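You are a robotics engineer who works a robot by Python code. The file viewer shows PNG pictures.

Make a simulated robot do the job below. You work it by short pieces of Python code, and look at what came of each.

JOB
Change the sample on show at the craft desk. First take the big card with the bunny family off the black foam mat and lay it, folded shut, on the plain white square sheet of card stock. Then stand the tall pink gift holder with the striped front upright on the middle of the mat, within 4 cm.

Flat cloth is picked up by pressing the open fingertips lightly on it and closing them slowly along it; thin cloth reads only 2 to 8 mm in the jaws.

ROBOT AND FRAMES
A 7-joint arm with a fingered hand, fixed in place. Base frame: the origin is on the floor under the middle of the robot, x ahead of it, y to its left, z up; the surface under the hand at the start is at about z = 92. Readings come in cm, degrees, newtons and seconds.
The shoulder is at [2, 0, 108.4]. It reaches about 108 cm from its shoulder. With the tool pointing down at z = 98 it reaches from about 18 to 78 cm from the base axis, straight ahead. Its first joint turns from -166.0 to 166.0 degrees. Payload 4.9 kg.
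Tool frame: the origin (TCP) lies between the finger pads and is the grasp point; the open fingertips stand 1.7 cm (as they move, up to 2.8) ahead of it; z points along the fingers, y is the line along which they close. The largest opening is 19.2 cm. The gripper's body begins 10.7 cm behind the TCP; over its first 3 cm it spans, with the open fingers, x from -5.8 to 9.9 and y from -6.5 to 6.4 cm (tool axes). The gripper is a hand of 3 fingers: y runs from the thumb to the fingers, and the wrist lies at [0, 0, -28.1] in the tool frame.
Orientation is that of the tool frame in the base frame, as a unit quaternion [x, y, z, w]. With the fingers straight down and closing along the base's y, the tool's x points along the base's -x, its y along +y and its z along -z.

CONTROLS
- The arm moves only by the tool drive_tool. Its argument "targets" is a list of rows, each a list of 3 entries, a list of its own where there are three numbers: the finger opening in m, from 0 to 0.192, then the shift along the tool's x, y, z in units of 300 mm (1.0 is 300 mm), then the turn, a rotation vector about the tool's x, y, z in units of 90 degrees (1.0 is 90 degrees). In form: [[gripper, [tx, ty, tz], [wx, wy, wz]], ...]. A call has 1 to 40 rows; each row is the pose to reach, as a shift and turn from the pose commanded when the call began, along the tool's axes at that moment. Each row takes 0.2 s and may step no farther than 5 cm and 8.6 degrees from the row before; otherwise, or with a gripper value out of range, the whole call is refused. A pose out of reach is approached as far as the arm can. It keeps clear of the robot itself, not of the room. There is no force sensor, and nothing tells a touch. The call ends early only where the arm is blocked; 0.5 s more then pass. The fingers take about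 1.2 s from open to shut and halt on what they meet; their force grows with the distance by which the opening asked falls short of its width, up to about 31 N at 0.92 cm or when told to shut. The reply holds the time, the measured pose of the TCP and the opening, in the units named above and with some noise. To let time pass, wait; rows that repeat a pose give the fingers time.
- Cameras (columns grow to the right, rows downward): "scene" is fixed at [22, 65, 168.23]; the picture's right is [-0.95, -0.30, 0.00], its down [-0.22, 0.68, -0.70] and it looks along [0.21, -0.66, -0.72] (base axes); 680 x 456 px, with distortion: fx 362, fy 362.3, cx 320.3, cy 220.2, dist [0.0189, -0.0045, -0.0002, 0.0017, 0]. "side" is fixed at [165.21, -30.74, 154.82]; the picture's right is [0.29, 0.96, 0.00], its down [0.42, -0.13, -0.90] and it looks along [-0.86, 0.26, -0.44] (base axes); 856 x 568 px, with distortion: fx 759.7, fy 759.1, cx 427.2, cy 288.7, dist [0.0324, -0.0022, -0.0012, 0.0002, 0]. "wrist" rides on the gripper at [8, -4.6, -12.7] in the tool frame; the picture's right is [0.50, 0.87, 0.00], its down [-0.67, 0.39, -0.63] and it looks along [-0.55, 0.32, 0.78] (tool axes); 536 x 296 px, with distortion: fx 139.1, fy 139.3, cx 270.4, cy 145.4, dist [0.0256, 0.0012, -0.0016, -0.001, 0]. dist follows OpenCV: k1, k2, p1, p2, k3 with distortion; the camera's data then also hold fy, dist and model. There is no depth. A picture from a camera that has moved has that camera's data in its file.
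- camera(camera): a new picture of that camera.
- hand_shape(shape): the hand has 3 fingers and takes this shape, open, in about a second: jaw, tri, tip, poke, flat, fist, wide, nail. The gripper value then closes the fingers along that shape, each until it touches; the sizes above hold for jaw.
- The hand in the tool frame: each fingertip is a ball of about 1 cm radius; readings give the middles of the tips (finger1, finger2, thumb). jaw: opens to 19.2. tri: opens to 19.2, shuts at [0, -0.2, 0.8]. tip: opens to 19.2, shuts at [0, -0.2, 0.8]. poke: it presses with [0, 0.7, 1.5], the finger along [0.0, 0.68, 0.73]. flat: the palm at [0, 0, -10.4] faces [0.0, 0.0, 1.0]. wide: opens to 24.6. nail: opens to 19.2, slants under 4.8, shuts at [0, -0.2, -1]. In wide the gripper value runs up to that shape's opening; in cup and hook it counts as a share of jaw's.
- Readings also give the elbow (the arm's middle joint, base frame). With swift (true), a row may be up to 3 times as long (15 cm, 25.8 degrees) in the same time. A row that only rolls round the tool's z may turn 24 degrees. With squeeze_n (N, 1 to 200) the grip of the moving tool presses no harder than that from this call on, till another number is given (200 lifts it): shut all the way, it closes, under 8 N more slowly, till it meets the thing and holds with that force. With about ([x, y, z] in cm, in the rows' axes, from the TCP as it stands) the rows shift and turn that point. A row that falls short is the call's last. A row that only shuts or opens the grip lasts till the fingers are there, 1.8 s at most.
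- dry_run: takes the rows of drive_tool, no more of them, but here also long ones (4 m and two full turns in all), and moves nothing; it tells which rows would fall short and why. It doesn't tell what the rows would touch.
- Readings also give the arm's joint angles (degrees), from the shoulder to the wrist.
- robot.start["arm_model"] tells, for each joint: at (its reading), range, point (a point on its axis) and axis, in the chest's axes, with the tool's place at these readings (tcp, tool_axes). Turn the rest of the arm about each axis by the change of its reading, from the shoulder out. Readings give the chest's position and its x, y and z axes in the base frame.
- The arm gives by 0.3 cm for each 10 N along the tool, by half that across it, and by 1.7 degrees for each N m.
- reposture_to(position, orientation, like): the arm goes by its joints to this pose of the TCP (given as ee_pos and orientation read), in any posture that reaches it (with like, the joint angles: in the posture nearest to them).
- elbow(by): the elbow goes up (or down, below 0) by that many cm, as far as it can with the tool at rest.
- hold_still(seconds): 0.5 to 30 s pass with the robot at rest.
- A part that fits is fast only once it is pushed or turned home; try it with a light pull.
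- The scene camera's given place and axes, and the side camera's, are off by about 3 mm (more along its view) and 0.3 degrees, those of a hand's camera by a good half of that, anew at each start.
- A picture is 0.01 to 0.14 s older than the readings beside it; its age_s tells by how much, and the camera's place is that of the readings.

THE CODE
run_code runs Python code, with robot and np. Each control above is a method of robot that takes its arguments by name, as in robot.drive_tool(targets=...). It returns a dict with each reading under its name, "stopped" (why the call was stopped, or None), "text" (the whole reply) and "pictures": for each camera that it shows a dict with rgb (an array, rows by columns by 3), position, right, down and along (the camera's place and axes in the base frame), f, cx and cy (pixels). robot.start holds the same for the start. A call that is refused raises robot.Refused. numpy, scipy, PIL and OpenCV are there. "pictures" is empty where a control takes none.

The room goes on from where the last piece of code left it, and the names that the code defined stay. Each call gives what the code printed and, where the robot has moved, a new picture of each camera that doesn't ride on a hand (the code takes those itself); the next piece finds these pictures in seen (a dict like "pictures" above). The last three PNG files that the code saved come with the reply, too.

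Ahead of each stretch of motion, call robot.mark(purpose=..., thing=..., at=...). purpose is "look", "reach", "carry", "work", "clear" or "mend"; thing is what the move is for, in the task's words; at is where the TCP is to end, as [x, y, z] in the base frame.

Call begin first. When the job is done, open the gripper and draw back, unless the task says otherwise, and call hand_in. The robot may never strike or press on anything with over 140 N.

Request:
begin()

```text
The code runs in /workdir/runs/start0.
time_s: 0.0
ee_pos: [44.71, -10.06, 120.7]
orientation: [0.0, 1.0, 0.0, 0.001]
gripper_width: 19.18
shape: jaw
fingertips: [[9.08, 5.36, 0.83], [-9.05, 5.34, 0.83], [-0.03, -10.55, 0.81]]
joint angles: [4.2, -6.7, 4.7, 91.6, 0.0, 90.3, -94.2]
elbow: [3.36, 0.12, 144.62]
chest position: [-0.04, 0.04, 108.34]
chest axes: [[1.0, 0.0, 0.0], [0.0, 1.0, 0.0], [0.0, 0.0, 1.0]]
at 0 s; pictures: scene, side
```

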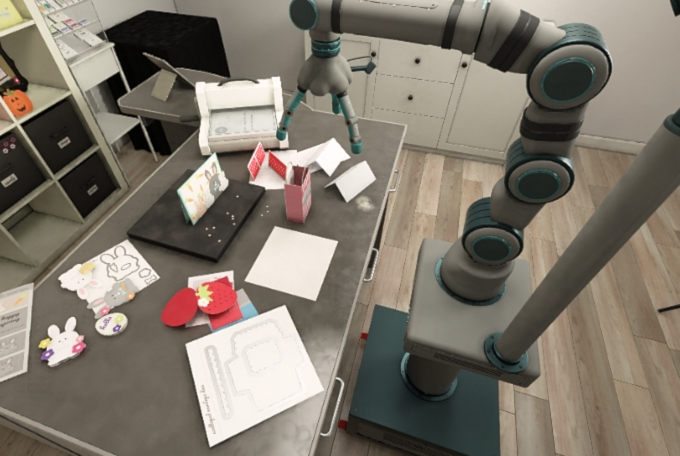

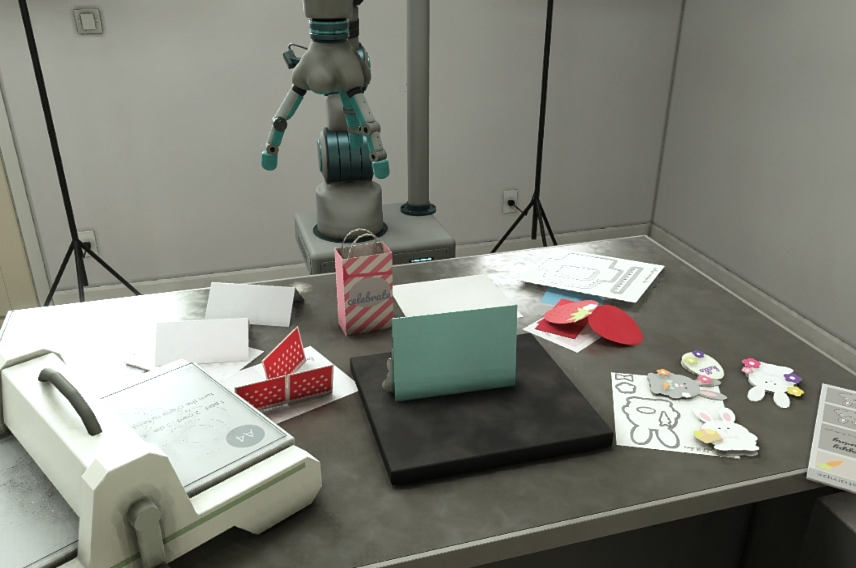

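```python
import cv2, json
from PIL import Image
print({k:(v if k not in('pictures','text') else None) for k,v in robot.start.items()})
P=robot.start['pictures']
for k,v in P.items(): print(k,{a:b for a,b in v.items() if a!='rgb'})
def crop(p,x0,y0,x1,y1,s,name):
    im=Image.fromarray(p['rgb'] if isinstance(p,dict) else p).crop((x0,y0,x1,y1)).resize(((x1-x0)*s,(y1-y0)*s),Image.BICUBIC); im.save(name)
crop(P['scene'],110,110,390,320,4,'a.png')
crop(P['side'],300,210,630,500,4,'b.png')
w=robot.camera(camera='wrist')
W0=w['pictures']['wrist']
print({a:b for a,b in W0.items() if a!='rgb'})
crop(W0,0,0,536,296,3,'c.png')
```

```text
{'stopped': None, 'text': None, 'time_s': 0.0, 'ee_pos': [44.71, -10.06, 120.7], 'orientation': [0.0, 1.0, 0.0, 0.001], 'gripper_width': 19.18, 'shape': 'jaw', 'fingertips': [[9.08, 5.36, 0.83], [-9.05, 5.34, 0.83], [-0.03, -10.55, 0.81]], 'joint angles': [4.2, -6.7, 4.7, 91.6, 0.0, 90.3, -94.2], 'elbow': [3.36, 0.12, 144.62], 'chest position': [-0.04, 0.04, 108.34], 'chest axes': [[1.0, 0.0, 0.0], [0.0, 1.0, 0.0], [0.0, 0.0, 1.0]], 'pictures': None, 'arm_model': {'at': [4.2, -6.69, 4.71, 91.63, -0.01, 90.33, -94.2], 'range': [[-164.0, 164.0], [-84.0, 118.0], [-26.0, 95.0], [2.0, 147.0], [-164.0, 164.0], [-115.0, 115.0], [-172.0, 172.0]], 'point': [[2.0, 0.0, -17.32], [2.0, 0.0, 0.02], [-0.11, 0.15, 17.99], [3.22, -0.09, 36.2], [16.64, -1.08, 40.24], [44.71, -9.98, 40.42], [44.71, -9.98, 33.42]], 'axis': [[0.0, 0.0, -1.0], [0.0732, 0.9973, 0.0], [0.0732, 0.9973, 0.0], [0.0732, 0.9973, 0.0], [0.9973, -0.0732, 0.006], [0.0732, 0.9973, -0.0001], [0.0002, -0.0001, -1.0]], 'slides': [False, False, False, False, False, False, False], 'tcp': [44.71, -9.98, 12.3], 'tool_axes': [[-1.0, 0.0, -0.0002], [0.0, 1.0, -0.0001], [0.0002, -0.0001, -1.0]]}}
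scene {'position': array([ 22.  ,  65.  , 168.23]), 'right': array([-0.9527, -0.3038,  0.    ]), 'down': array([-0.2181,  0.684 , -0.6961]), 'along': array([ 0.2115, -0.6632, -0.7179]), 'f': 362.0, 'cx': 320.3, 'cy': 220.2, 'fy': 362.3, 'dist': array([ 0.0189, -0.0045, -0.0002,  0.0017,  0.    ]), 'model': 'radial', 'age_s': 0.022}
wrist {'position': array([ 36.66, -14.49, 133.36]), 'right': array([-5.004e-01,  8.658e-01,  6.000e-04]), 'down': array([0.6721, 0.388 , 0.6307]), 'along': array([ 0.5458,  0.316 , -0.776 ]), 'f': 139.1, 'cx': 270.4, 'cy': 145.4, 'fy': 139.3, 'dist': array([ 0.0256,  0.0012, -0.0016, -0.001 ,  0.    ]), 'model': 'radial', 'age_s': 0.052}
side {'position': array([165.21, -30.74, 154.82]), 'right': array([0.2891, 0.9573, 0.    ]), 'down': array([ 0.4169, -0.1259, -0.9002]), 'along': array([-0.8617,  0.2603, -0.4355]), 'f': 759.7, 'cx': 427.2, 'cy': 288.7, 'fy': 759.1, 'dist': array([ 0.0324, -0.0022, -0.0012,  0.0002,  0.    ]), 'model': 'radial', 'age_s': 0.025}
{'position': array([ 36.66, -14.49, 133.36]), 'right': array([-5.004e-01,  8.658e-01,  6.000e-04]), 'down': array([0.6721, 0.388 , 0.6307]), 'along': array([ 0.5458,  0.316 , -0.776 ]), 'f': 139.1, 'cx': 270.4, 'cy': 145.4, 'fy': 139.3, 'dist': array([ 0.0256,  0.0012, -0.0016, -0.001 ,  0.    ]), 'model': 'radial', 'age_s': 0.052}
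at 0 s; pictures: a.png, b.png, c.png
```

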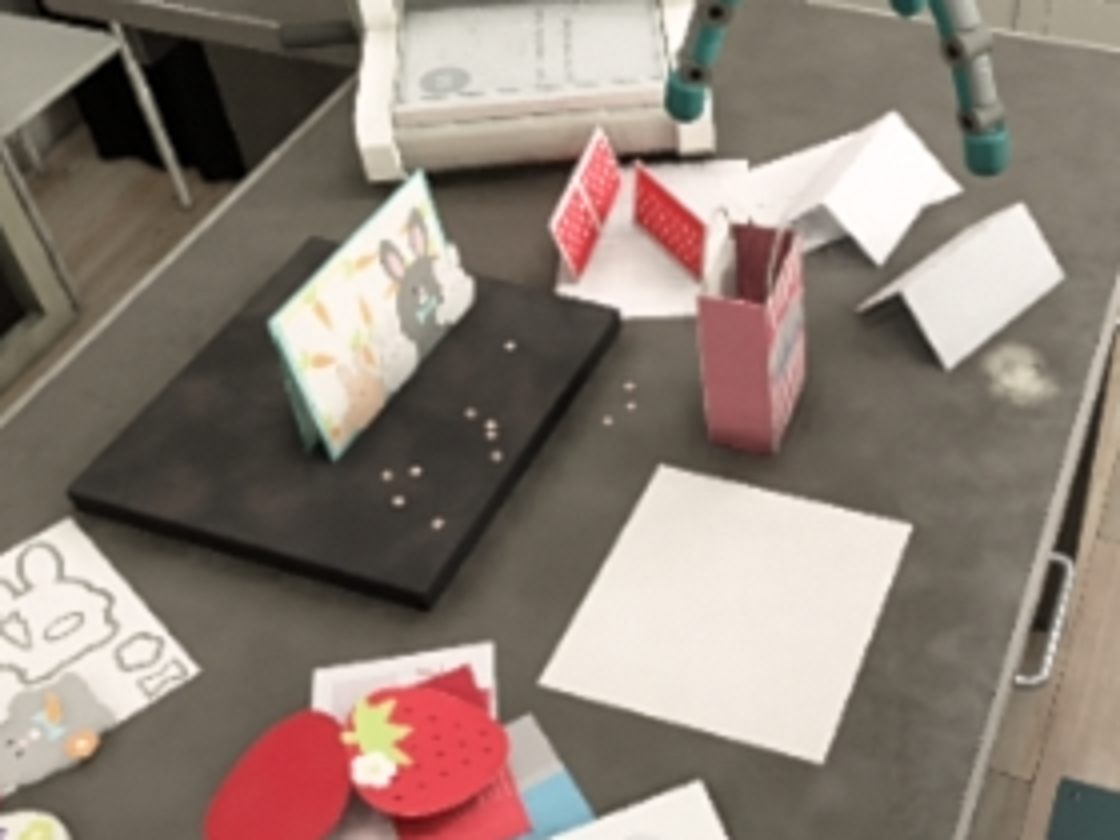

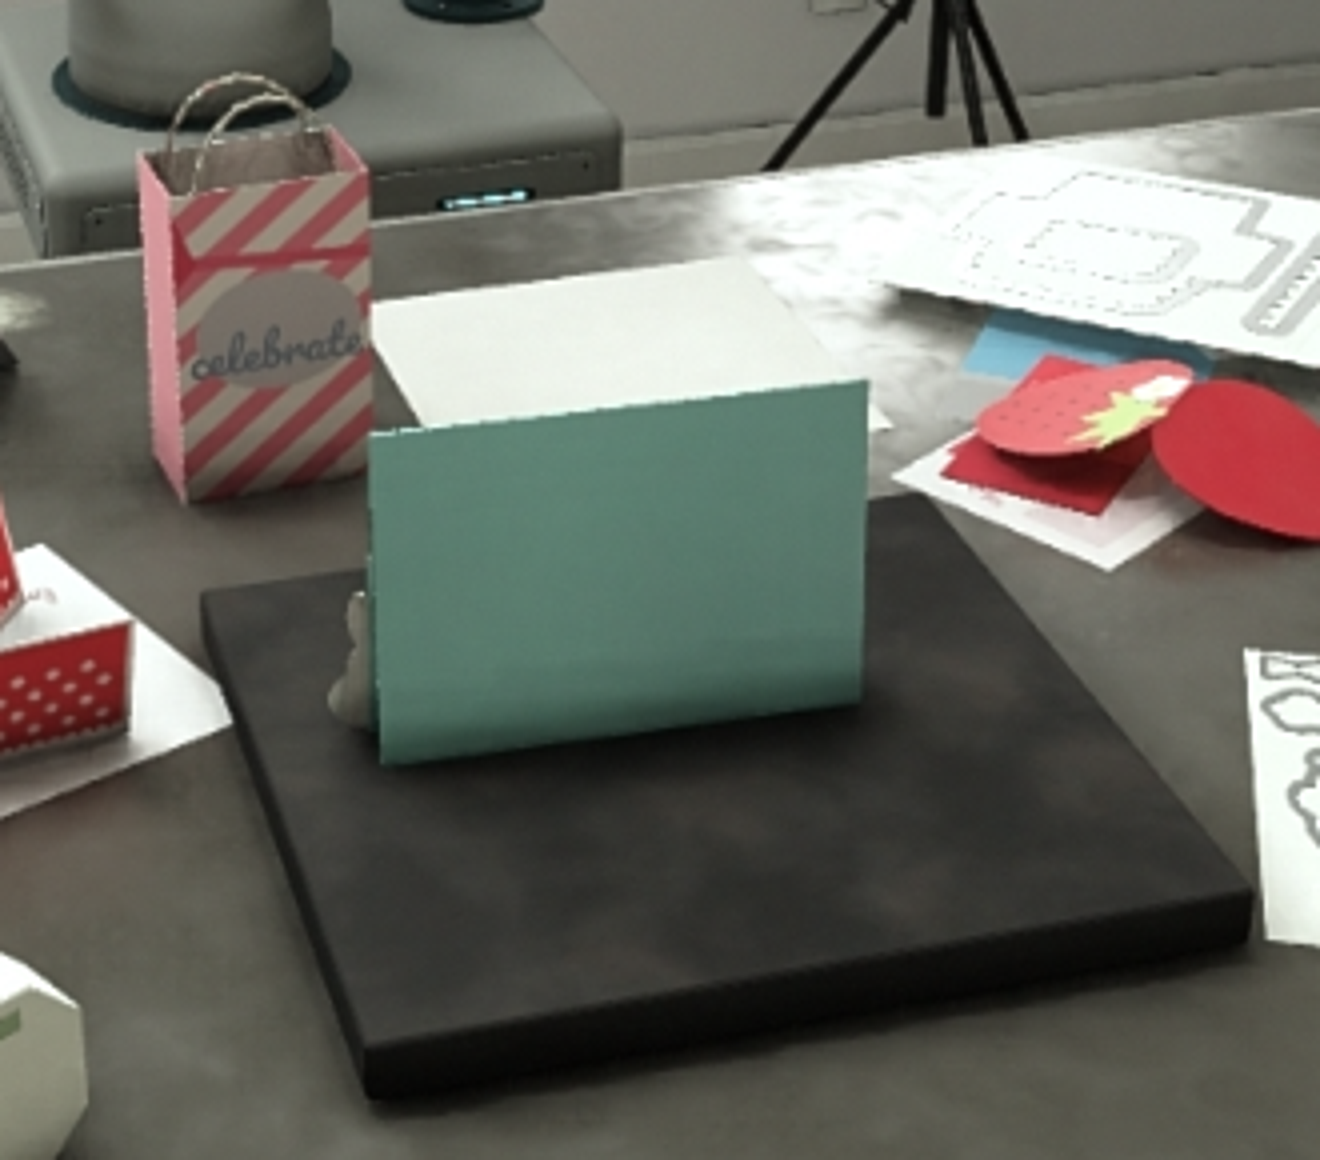

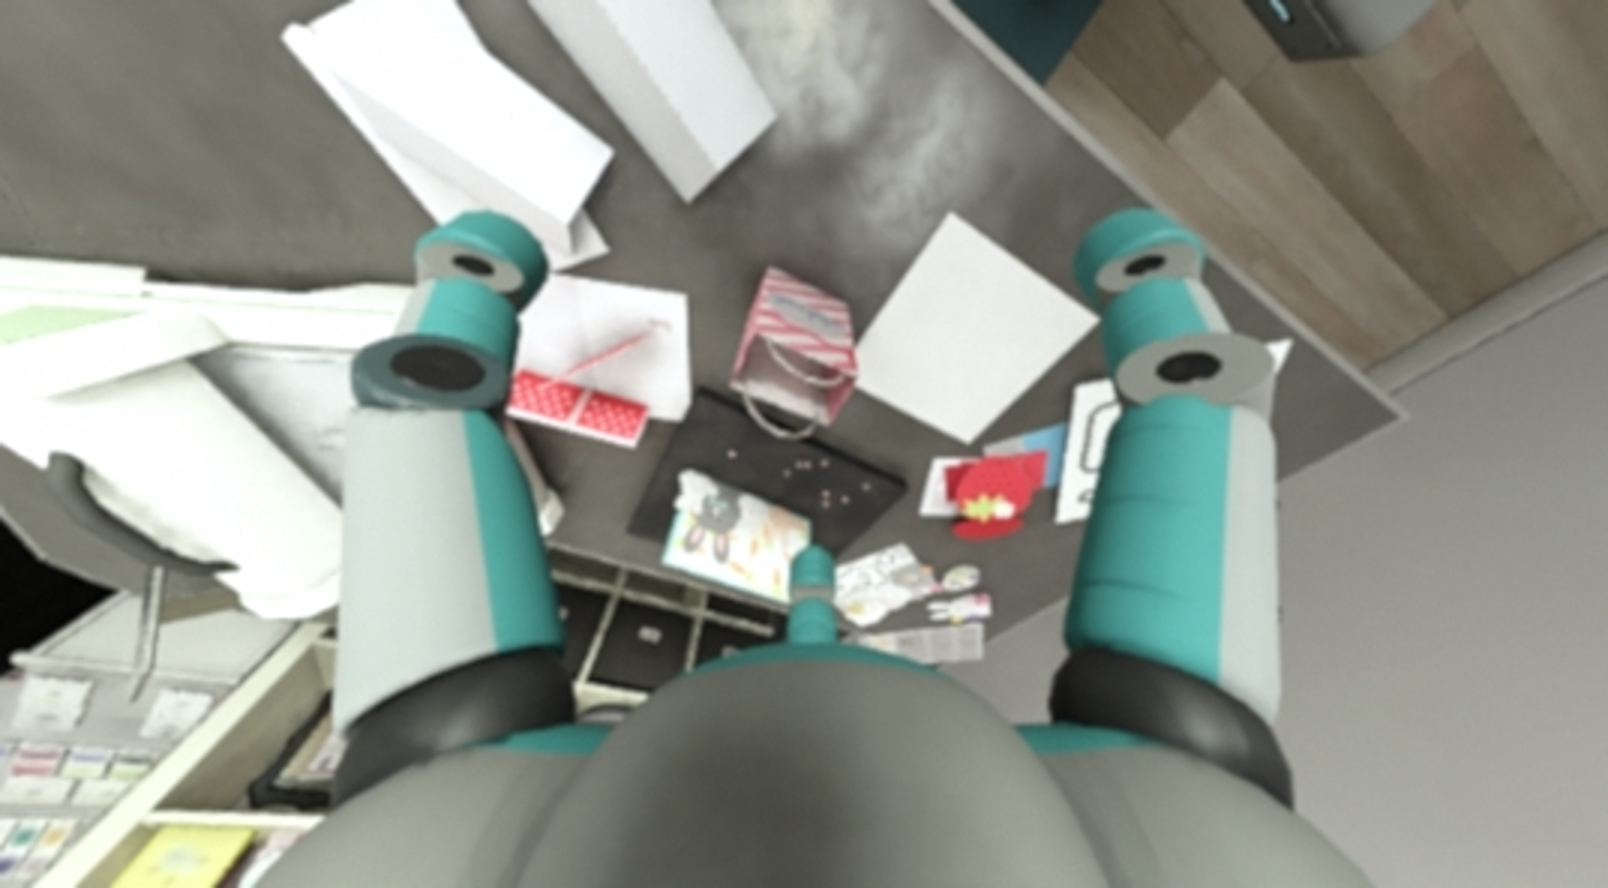

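```python
from scipy.spatial.transform import Rotation as Rot
def K(p): return np.array([[p['f'],0,p['cx']],[0,p['fy'],p['cy']],[0,0,1.]])
def Rc(p):
    R=np.array([p['right'],p['down'],p['along']],float)
    u,s,vt=np.linalg.svd(R); return u@vt
def ray(p,uv):
    n=cv2.undistortPoints(np.array([[uv]],float),K(p),np.array(p['dist'],float))[0,0]
    d=Rc(p).T@np.array([n[0],n[1],1]); return np.array(p['position'],float),d/np.linalg.norm(d)
def onz(p,uv,z):
    o,d=ray(p,uv); return o+d*(z-o[2])/d[2]
def proj(p,X):
    X=np.atleast_2d(np.array(X,float)); c=(X-p['position'])@Rc(p).T
    return cv2.projectPoints(c,np.zeros(3),np.zeros(3),K(p),np.array(p['dist'],float))[0][:,0]
def tri(*obs):
    A=np.zeros((3,3));b=np.zeros(3);rs=[]
    for p,uv in obs:
        o,d=ray(p,uv);M=np.eye(3)-np.outer(d,d);A+=M;b+=M@o;rs.append((o,M))
    X=np.linalg.solve(A,b); return X.round(2),[round(float(np.linalg.norm(M@(X-o))),2) for o,M in rs]
S0=P['scene'];D0=P['side']
a=lambda x,y:(110+x/4-.5,110+y/4-.5)
b=lambda x,y:(300+x/4-.5,210+y/4-.5)
c=lambda x,y:(x/3-.5,y/3-.5)
print('card top +y',tri((S0,a(270,320)),(D0,b(867,381))))
print('card top -y',tri((S0,a(420,171)),(D0,b(370,433)),(W0,c(663,563))))
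print('card back bottom +y',tri((S0,a(308,453)),(D0,b(860,702))))
print('mat far +y top',tri((S0,a(70,490)),(D0,b(1253,891))))
print('mat near +y top',tri((S0,a(430,594)),(D0,b(922,492)),(W0,c(906,486))))
print('mat near -y top',tri((S0,a(620,311)),(D0,b(201,592)),(W0,c(700,388))))
print('mat far -y top',tri((S0,a(312,236)),(D0,b(364,1046))))
print('sheet near +y',tri((S0,a(823,763)),(D0,b(742,258)),(W0,c(1100,320))))
print('sheet far +y',tri((S0,a(539,683)),(D0,b(892,427)),(W0,c(968,443))))
print('sheet near -y',tri((S0,a(912,524)),(W0,c(951,212))))
for uv in [(660,465),(912,524),(823,763),(539,683)]: print(onz(S0,a(*uv),92))
print('bag top far +y',tri((S0,a(699,297)),(D0,b(369,172))))
print('bag top near +y',tri((S0,a(768,305)),(D0,b(330,127))))
print('bag top near -y',tri((S0,a(801,230)),(D0,b(138,152))))
print('bag top far -y',tri((D0,b(171,197)),(W0,c(731,385))))
print('bag bot far +y',tri((S0,a(708,443)),(D0,b(372,473))))
crop(S0,165,140,245,235,12,'a.png')
crop(S0,270,150,325,230,12,'b.png')
crop(D0,325,220,405,345,9,'c.png')
```

```text
card top +y (array([ 78.63,   8.6 , 106.64]), [0.24, 0.24])
card top -y (array([ 77.78,  -9.  , 106.87]), [0.41, 0.26, 0.3])
card back bottom +y (array([79.6 ,  8.64, 94.  ]), [0.27, 0.27])
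mat far +y top (array([93.47, 16.72, 93.81]), [0.15, 0.15])
mat near +y top (array([65.49, 17.07, 93.68]), [0.24, 0.24, 0.25])
mat near -y top (array([ 64.85, -12.69,  93.69]), [0.43, 0.36, 0.16])
mat far -y top (array([ 93.01, -13.33,  93.93]), [0.32, 0.32])
sheet near +y (array([37.46, 20.19, 91.76]), [0.23, 0.34, 0.17])
sheet far +y (array([56.43, 20.1 , 91.85]), [0.3, 0.37, 0.17])
sheet near -y (array([37.56,  0.27, 91.6 ]), [0.03, 0.03])
[56.39416384  0.73047416 92.        ]
[37.51227058  0.61361615 92.        ]
[37.45373119 20.57739222 92.        ]
[56.3544478  20.53226907 92.        ]
bag top far +y (array([ 53.64,  -2.95, 105.74]), [0.2, 0.2])
bag top near +y (array([ 48.9 ,  -3.42, 105.91]), [0.22, 0.22])
bag top near -y (array([ 49.42, -11.71, 105.94]), [0.25, 0.25])
bag top far -y (array([ 54.43, -11.43, 106.16]), [0.06, 0.06])
bag bot far +y (array([53.92, -3.04, 91.73]), [0.36, 0.36])
at 0 s; pictures: a.png, b.png, c.png
```

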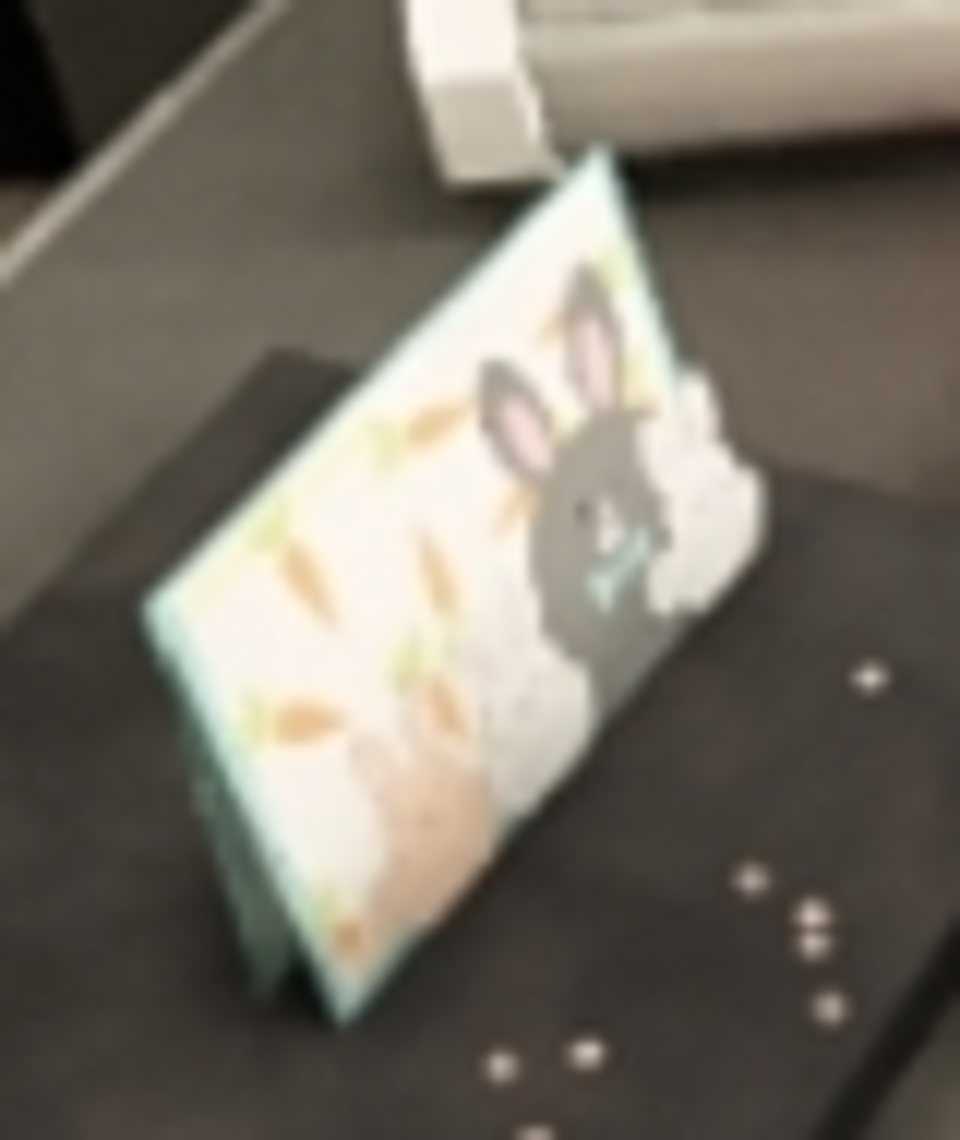

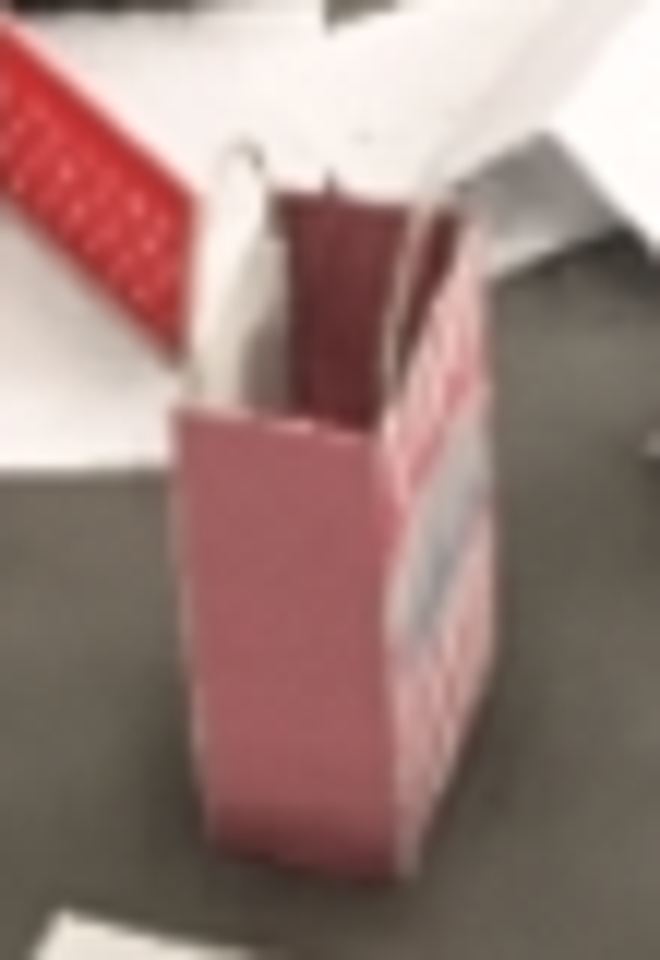

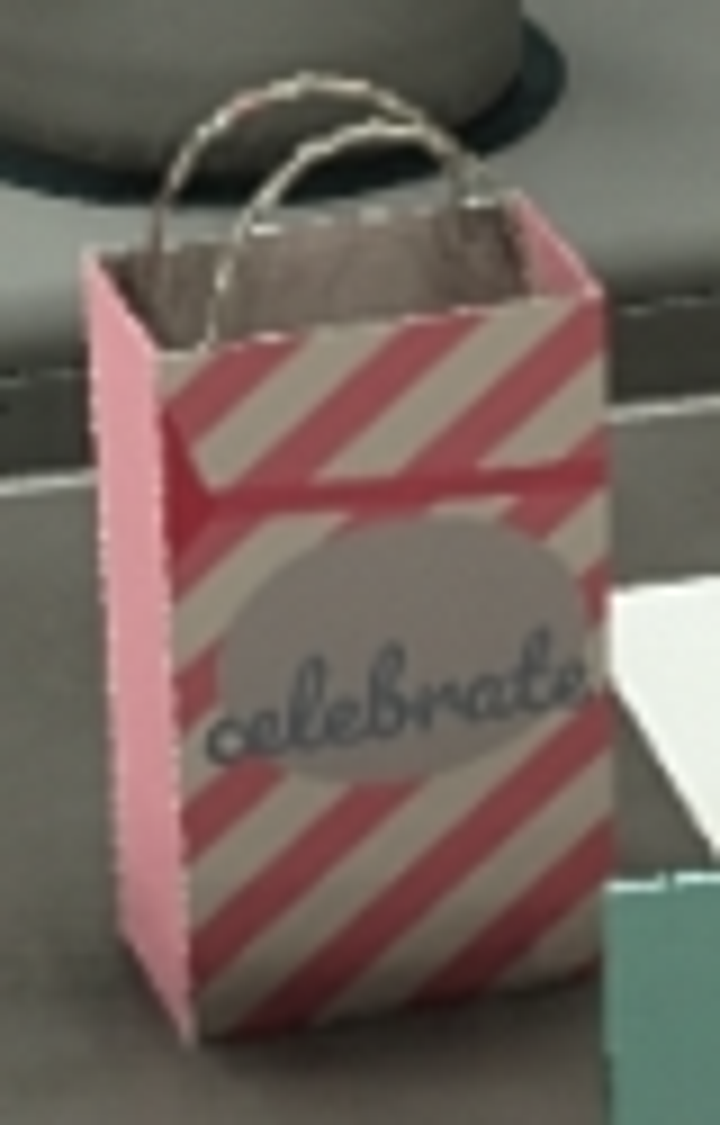

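```python
from scipy.spatial.transform import Slerp
from scipy.interpolate import CubicSpline, PchipInterpolator
R0=Rot.from_quat([0,1,0,0])
cmd={'p':np.array([44.71,-10.02,120.7]),'R':R0,'g':19.2}
def Rz(d): return Rot.from_euler('z',d,degrees=True)
def Ry(d): return Rot.from_euler('y',d,degrees=True)
def Rx(d): return Rot.from_euler('x',d,degrees=True)
def rows_of(path):
    out=[]
    for p,R,g in path:
        t=cmd['R'].inv().apply(np.array(p)-cmd['p'])/30
        w=(cmd['R'].inv()*R).as_rotvec(degrees=True)/90
        out.append([float(np.clip(g/100,0,.192)),[float(x) for x in t],[float(x) for x in w]])
    return out
def steps(path):
    pp,RR=cmd['p'],cmd['R'];m=[0,0]
    for p,R,g in path:
        m[0]=max(m[0],np.linalg.norm(p-pp));m[1]=max(m[1],np.degrees((RR.inv()*R).magnitude()));pp,RR=p,R
    return np.round(m,2)
def show(r):
    print({k:r[k] for k in('stopped','time_s','ee_pos','orientation','gripper_width','fingertips','joint angles') if k in r})
def go(path,**kw):
    global last
    r=robot.drive_tool(targets=rows_of(path),**kw); last=r
    cmd['p'],cmd['R'],cmd['g']=np.array(path[-1][0],float),path[-1][1],path[-1][2]
    show(r)
    print('err',(np.array(r['ee_pos'])-cmd['p']).round(2),np.degrees((Rot.from_quat(r['orientation'])*cmd['R'].inv()).as_rotvec()).round(2))
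    return r
def ease(n,a=0.25):
    t=np.linspace(0,1,1001);v=np.minimum(1,np.minimum(t,1-t)/a);v=np.sin(v*np.pi/2);s=np.cumsum(v);s/=s[-1]
    return np.interp(np.arange(1,n+1)/n,t,s)
def bez(pts,s):
    pts=[np.array(p,float) for p in pts]
    while len(pts)>1: pts=[(1-s)*p+s*q for p,q in zip(pts[:-1],pts[1:])]
    return pts[0]
def slerp(Ra,Rb,s): return Ra*Rot.from_rotvec((Ra.inv()*Rb).as_rotvec()*float(np.clip(s,0,1)))
def sm(x): x=np.clip(x,0,1); return x*x*(3-2*x)
# refine card
A=lambda x,y:(165+x/12-.5,140+y/12-.5)
for n,uv in [('front bot +y',(345,1028)),('back bot +y',(265,995))]: print(n,onz(S0,A(*uv),93.85))
for n,uv in [('top +y',(142,606)),('top -y',(600,143))]: print(n,onz(S0,A(*uv),106.6))
for n,uv in [('back bot +y',(860,702)),('back bot -y',(381,765))]: print(n,onz(D0,b(*uv),93.85))
for n,uv in [('top +y',(867,381)),('top -y',(370,433))]: print(n,onz(D0,b(*uv),106.6))
Bc=lambda x,y:(270+x/12-.5,150+y/12-.5)
Cc=lambda x,y:(325+x/9-.5,220+y/9-.5)
print('bag',tri((S0,Bc(172,408)),(D0,Cc(603,290))),tri((S0,Bc(385,432)),(D0,Cc(516,194))),tri((S0,Bc(475,210)),(D0,Cc(86,252))))
for uv in [(603,290),(516,194),(86,252),(160,355)]: print(onz(D0,Cc(*uv),105.9))
for uv in [(190,1045),(120,935)]: print(onz(D0,Cc(*uv),91.8))
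for uv in [(212,845),(405,880),(495,660)]: print(onz(S0,Bc(*uv),91.8))
print('handle',tri((S0,Bc(245,150)),(D0,Cc(330,135))), onz(D0,Cc(315,78),109.5),onz(D0,Cc(385,128),109.5))
# fingertips check
tips=np.array(robot.start['ee_pos'])+Rot.from_quat(robot.start['orientation']).apply(robot.start['fingertips'])
print(tips,proj(S0,tips),proj(D0,tips))
Rg=Rz(-2.7)*Ry(-10)*Rz(-90)*R0
print(Rg.as_matrix().round(2))
Rl=lambda pitch: Rx(-(90-pitch))*R0
print(Rl(45).as_matrix().round(2))
plan=[(np.array([77.3,-0.2,111]),Rg,7),(np.array([78.3,-0.2,105.7]),Rg,7),(np.array([77,0,110]),Rg,0),(np.array([47,11,104]),Rl(60),0),(np.array([47,12,100]),Rl(45),0),(np.array([47,14,98]),Rl(30),0),(np.array([47,17,95]),Rl(45),3),(np.array([47,17,110]),Rl(60),3),(np.array([50,-7,114]),Rg,10),(np.array([50,-7,103]),Rg,10),(np.array([78,2,108]),Rg,10),(np.array([78,2,105]),Rg,10)]
print(robot.dry_run(targets=rows_of(plan))['text'])
crop(S0,260,20,400,170,7,'a.png')
crop(D0,240,20,420,190,6,'b.png')
```

```text
front bot +y [77.49044499  9.04693753 93.85      ]
back bot +y [79.86729868  8.6783728  93.85      ]
top +y [ 78.78870605   9.03022706 106.6       ]
top -y [ 77.86316215  -9.0607721  106.6       ]
back bot +y [79.1688615   8.55347495 93.85      ]
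back bot -y [78.04272588 -9.19730797 93.85      ]
top +y [ 78.32125831   8.48721863 106.6       ]
top -y [ 77.05358162  -9.07978407 106.6       ]
bag (array([ 53.71,  -2.96, 105.86]), [0.26, 0.26]) (array([ 48.9 ,  -3.46, 105.96]), [0.21, 0.21]) (array([ 49.58, -11.69, 105.97]), [0.3, 0.3])
[ 53.34507725  -3.08274486 105.9       ]
[ 48.38607933  -3.50354616 105.9       ]
[ 48.85285092 -11.78846283 105.9       ]
[ 53.94148602 -11.39833953 105.9       ]
[ 53.95826185 -11.52925892  91.8       ]
[ 49.29764061 -11.97188978  91.8       ]
[53.84417815 -2.75176932 91.8       ]
[48.93506139 -3.07201879 91.8       ]
[ 49.34715327 -11.10475518  91.8       ]
handle (array([ 53.66,  -7.89, 109.43]), [0.26, 0.26]) [ 50.50729811  -7.68629202 109.5       ] [ 53.27765636  -7.01036113 109.5       ]
[[ 35.63167816  -4.7        119.85184168]
 [ 53.7616419   -4.72       119.88810164]
 [ 44.74161994 -20.61       119.89006162]] [[355.73573594 146.76116516]
 [282.81607277 133.4657939 ]
 [336.7219168  107.58368191]] [[355.8143982  141.7317886 ]
 [380.06197671 170.86470619]
 [269.86092037 163.17716301]]
[[ 0.05  0.98  0.17]
 [ 1.   -0.05 -0.01]
 [-0.    0.17 -0.98]]
[[-1.    0.    0.  ]
 [ 0.    0.71 -0.71]
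 [-0.   -0.71 -0.71]]
every row is in reach
fingertips at the last pose, as now bent (base frame): [[83.8, 10.9, 105.1], [82.9, -7.3, 105.1], [67.7, 2.5, 102.3]]
at 0 s; pictures: scene, side, a.png, b.png
```

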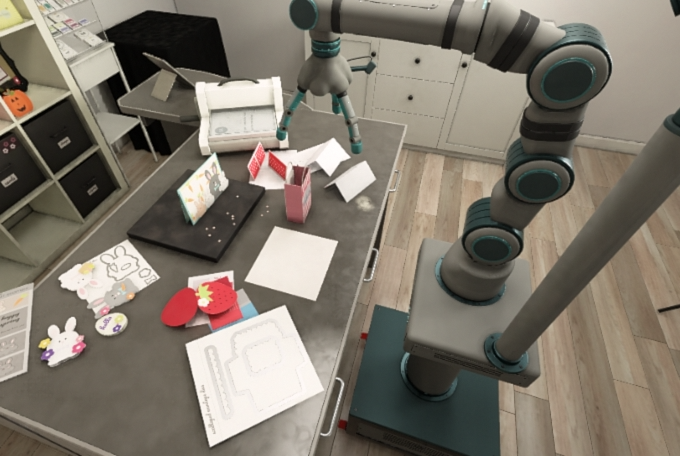

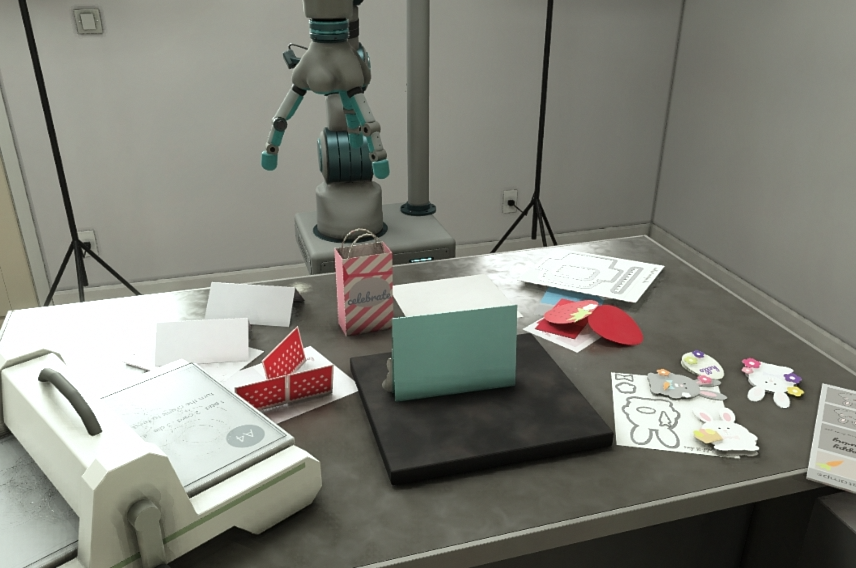

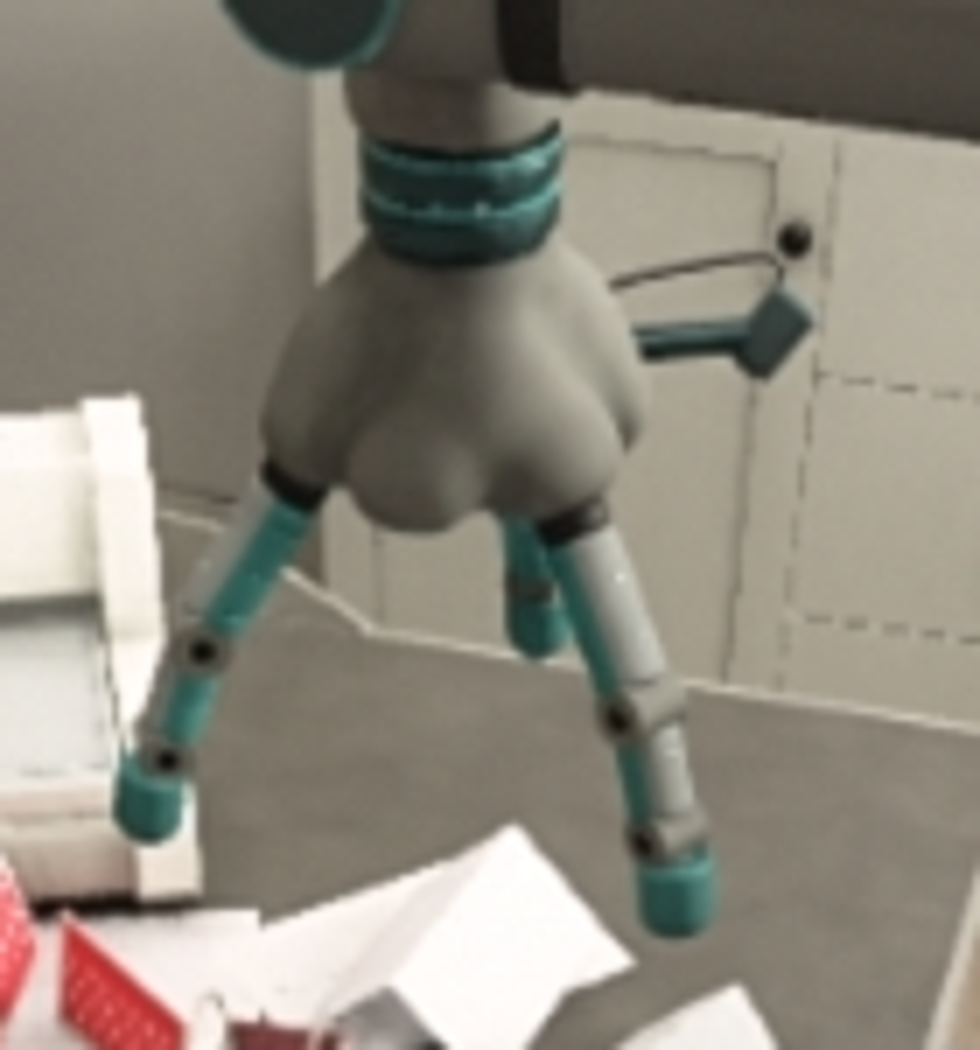

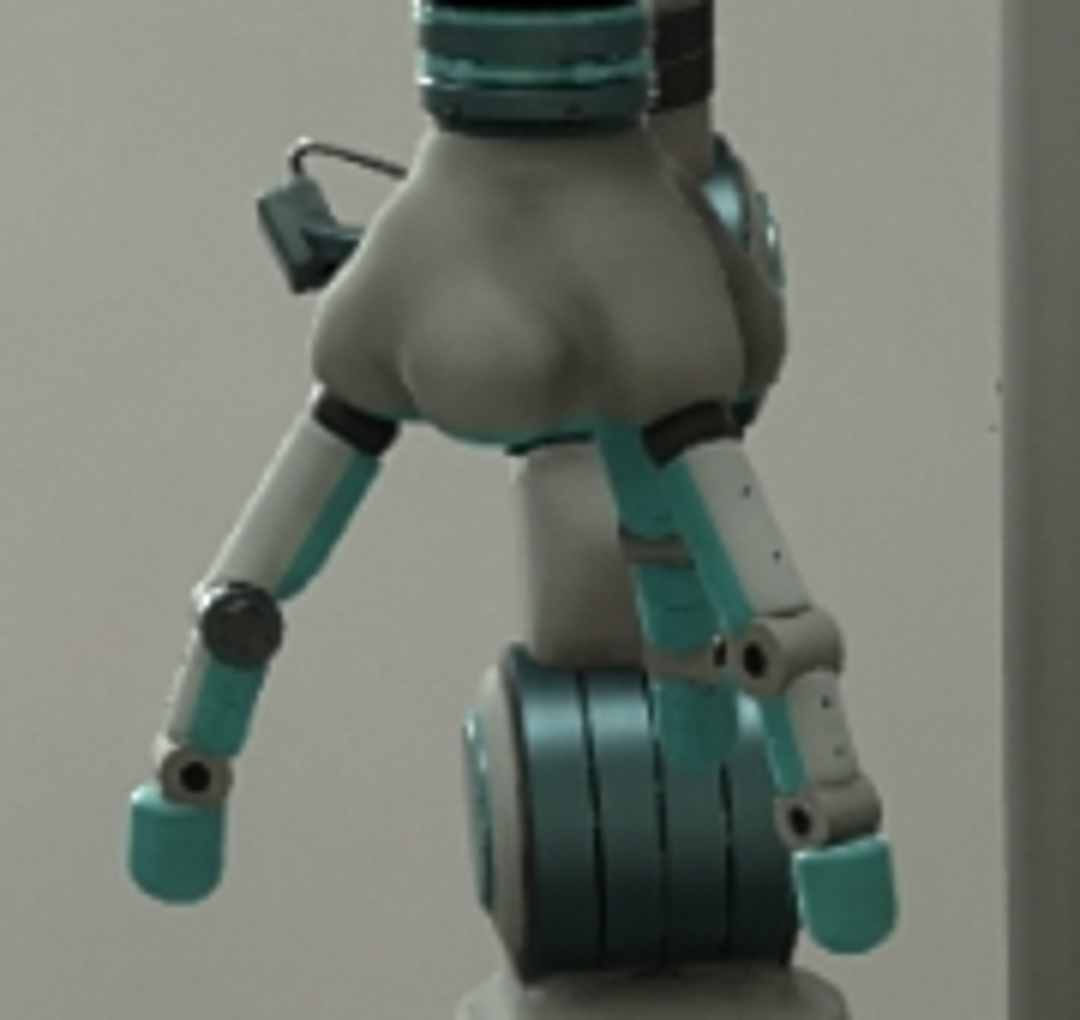

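```python
from scipy.optimize import least_squares
def adj(p,x):
    q=dict(p);R=Rc(p)@Rot.from_rotvec(np.radians(x[3:6])).as_matrix().T
    q['position']=np.array(p['position'])+x[:3];q['right'],q['down'],q['along']=R;return q
e=lambda x,y:(260+x/7-.5,20+y/7-.5)
f=lambda x,y:(240+x/6-.5,20+y/6-.5)
known=[(tips[0],0,e(677,903)),(tips[1],0,e(148,810)),(tips[2],0,e(536,629)),(tips[1],1,f(845,910)),(tips[2],1,f(176,863)),(tips[0],1,f(697,733))]
pts={'ct+':[(0,A(142,606)),(1,b(867,381))],'ct-':[(0,A(600,143)),(1,b(370,433)),(2,c(663,563))],'cb+':[(0,A(265,995)),(1,b(860,702))],
'm1':[(0,a(70,490)),(1,b(1253,891))],'m2':[(0,a(430,594)),(1,b(922,492)),(2,c(906,486))],'m3':[(0,a(620,311)),(1,b(201,592)),(2,c(700,388))],'m4':[(0,a(312,236)),(1,b(364,1046))],
's1':[(0,a(823,763)),(1,b(742,258)),(2,c(1100,320))],'s2':[(0,a(539,683)),(1,b(892,427)),(2,c(968,443))],'s3':[(0,a(912,524)),(2,c(951,212))],
'b1':[(0,Bc(172,408)),(1,Cc(603,290))],'b2':[(0,Bc(385,432)),(1,Cc(516,194)),(2,c(857,347))],'b3':[(0,Bc(475,210)),(1,Cc(86,252))],'b4':[(1,Cc(160,355)),(2,c(731,385))],'b5':[(0,Bc(495,660)),(1,Cc(120,935)),(2,c(771,267))]}
cams=[S0,D0,W0];names=list(pts)
X0=np.array([tri(*[(cams[i],uv) for i,uv in pts[n]])[0] for n in names])
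def res(x):
    cs=[adj(cams[i],x[6*i:6*i+6]) for i in range(3)];X=x[18:].reshape(-1,3);r=[x[:12]/0.3,x[12:18]/0.2]
    for Xk,i,uv in known: r.append((proj(cs[i],Xk)[0]-uv)/0.7)
    for n,Xn in zip(names,X):
        for i,uv in pts[n]: r.append((proj(cs[i],Xn)[0]-uv)/0.7)
    return np.concatenate(r)
sol=least_squares(res,np.r_[np.zeros(18),X0.ravel()],loss='soft_l1')
cal=sol.x[:18].reshape(3,6);print(cal.round(2),np.abs(sol.fun).max())
for n,X in zip(names,sol.x[18:].reshape(-1,3)): print(n,X.round(2))
Sc=lambda p:adj(p,cal[0]);Dc=lambda p:adj(p,cal[1])
print([onz(Sc(S0),a(*uv),91.9).round(2) for uv in [(660,465),(912,524),(823,763),(539,683)]])
```

```text
[[-0.03 -0.16  0.04 -0.19 -0.05 -0.07]
 [-0.11 -0.03 -0.03  0.08 -0.01 -0.03]
 [ 0.02 -0.04  0.04 -0.08 -0.    0.01]] 12.40969338061307
ct+ [ 78.72   8.4  106.85]
ct- [ 77.78  -9.2  107.07]
cb+ [79.7   8.36 94.3 ]
m1 [93.58 16.47 94.07]
m2 [65.43 17.02 93.97]
m3 [ 64.76 -12.83  93.98]
m4 [ 93.02 -13.55  94.25]
s1 [37.49 19.97 91.92]
s2 [56.41 19.86 92.01]
s3 [3.752e+01 2.000e-02 9.207e+01]
b1 [ 53.72  -3.1  106.09]
b2 [ 48.8   -3.63 106.09]
b3 [ 49.57 -11.81 106.21]
b4 [ 54.48 -11.42 106.15]
b5 [ 49.48 -11.83  91.91]
[array([ 5.652e+01, -4.000e-02,  9.190e+01]), array([37.54, -0.12, 91.9 ]), array([37.49, 19.97, 91.9 ]), array([56.47, 19.89, 91.9 ])]
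at 0 s; pictures: none, as the robot has not moved
```

```python
Rg=Rz(-3.0)*Ry(-10)*Rz(-90)*R0
CT=np.array([0,-0.35,0.8])
pg=np.array([78.25,-0.4,105.1])-Rg.apply(CT)
pre=pg+[0,0,4.6]
print(pg)
robot.mark(purpose='reach',thing='big card with the bunny family',at=[float(x) for x in pg])
p0=cmd['p'].copy()
path=[(bez([p0,p0+[14,4,-1],pre+[-2,0,7],pre],s),slerp(R0,Rg,s/0.97),19.2+(7-19.2)*sm(s/0.8)) for s in ease(15)]
print(steps(path))
print(robot.dry_run(targets=rows_of(path))['text'])
r=go(path)
W1=robot.camera(camera='wrist')['pictures']['wrist']
S1=robot.camera(camera='scene')['pictures']['scene'];D1=robot.camera(camera='side')['pictures']['side']
crop(W1,100,20,440,260,4,'c.png')
crop(S1,140,90,280,240,7,'a.png')
crop(D1,350,170,560,420,5,'b.png')
```

```text
[ 78.45548218  -0.41076886 105.94862306]
[3.76 7.85]
every row is in reach
fingertips at the last pose, as now bent (base frame): [[84.3, 8.4, 110.6], [83.3, -9.7, 110.7], [68.2, 0.2, 107.9]]
{'stopped': None, 'time_s': 3.5, 'ee_pos': [78.43, -0.4, 110.68], 'orientation': [0.722, 0.687, 0.059, 0.064], 'gripper_width': 6.98, 'fingertips': [[3.93, 2.14, 0.76], [-3.88, 2.18, 0.69], [-0.05, -4.56, 0.78]], 'joint angles': [-5.3, 49.9, -2.2, 35.4, -1.5, 87.0, 8.1]}
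err [-0.03  0.01  0.13] [-0.16  0.03  0.14]
at 4 s; pictures: scene, side, c.png, a.png, b.png
```

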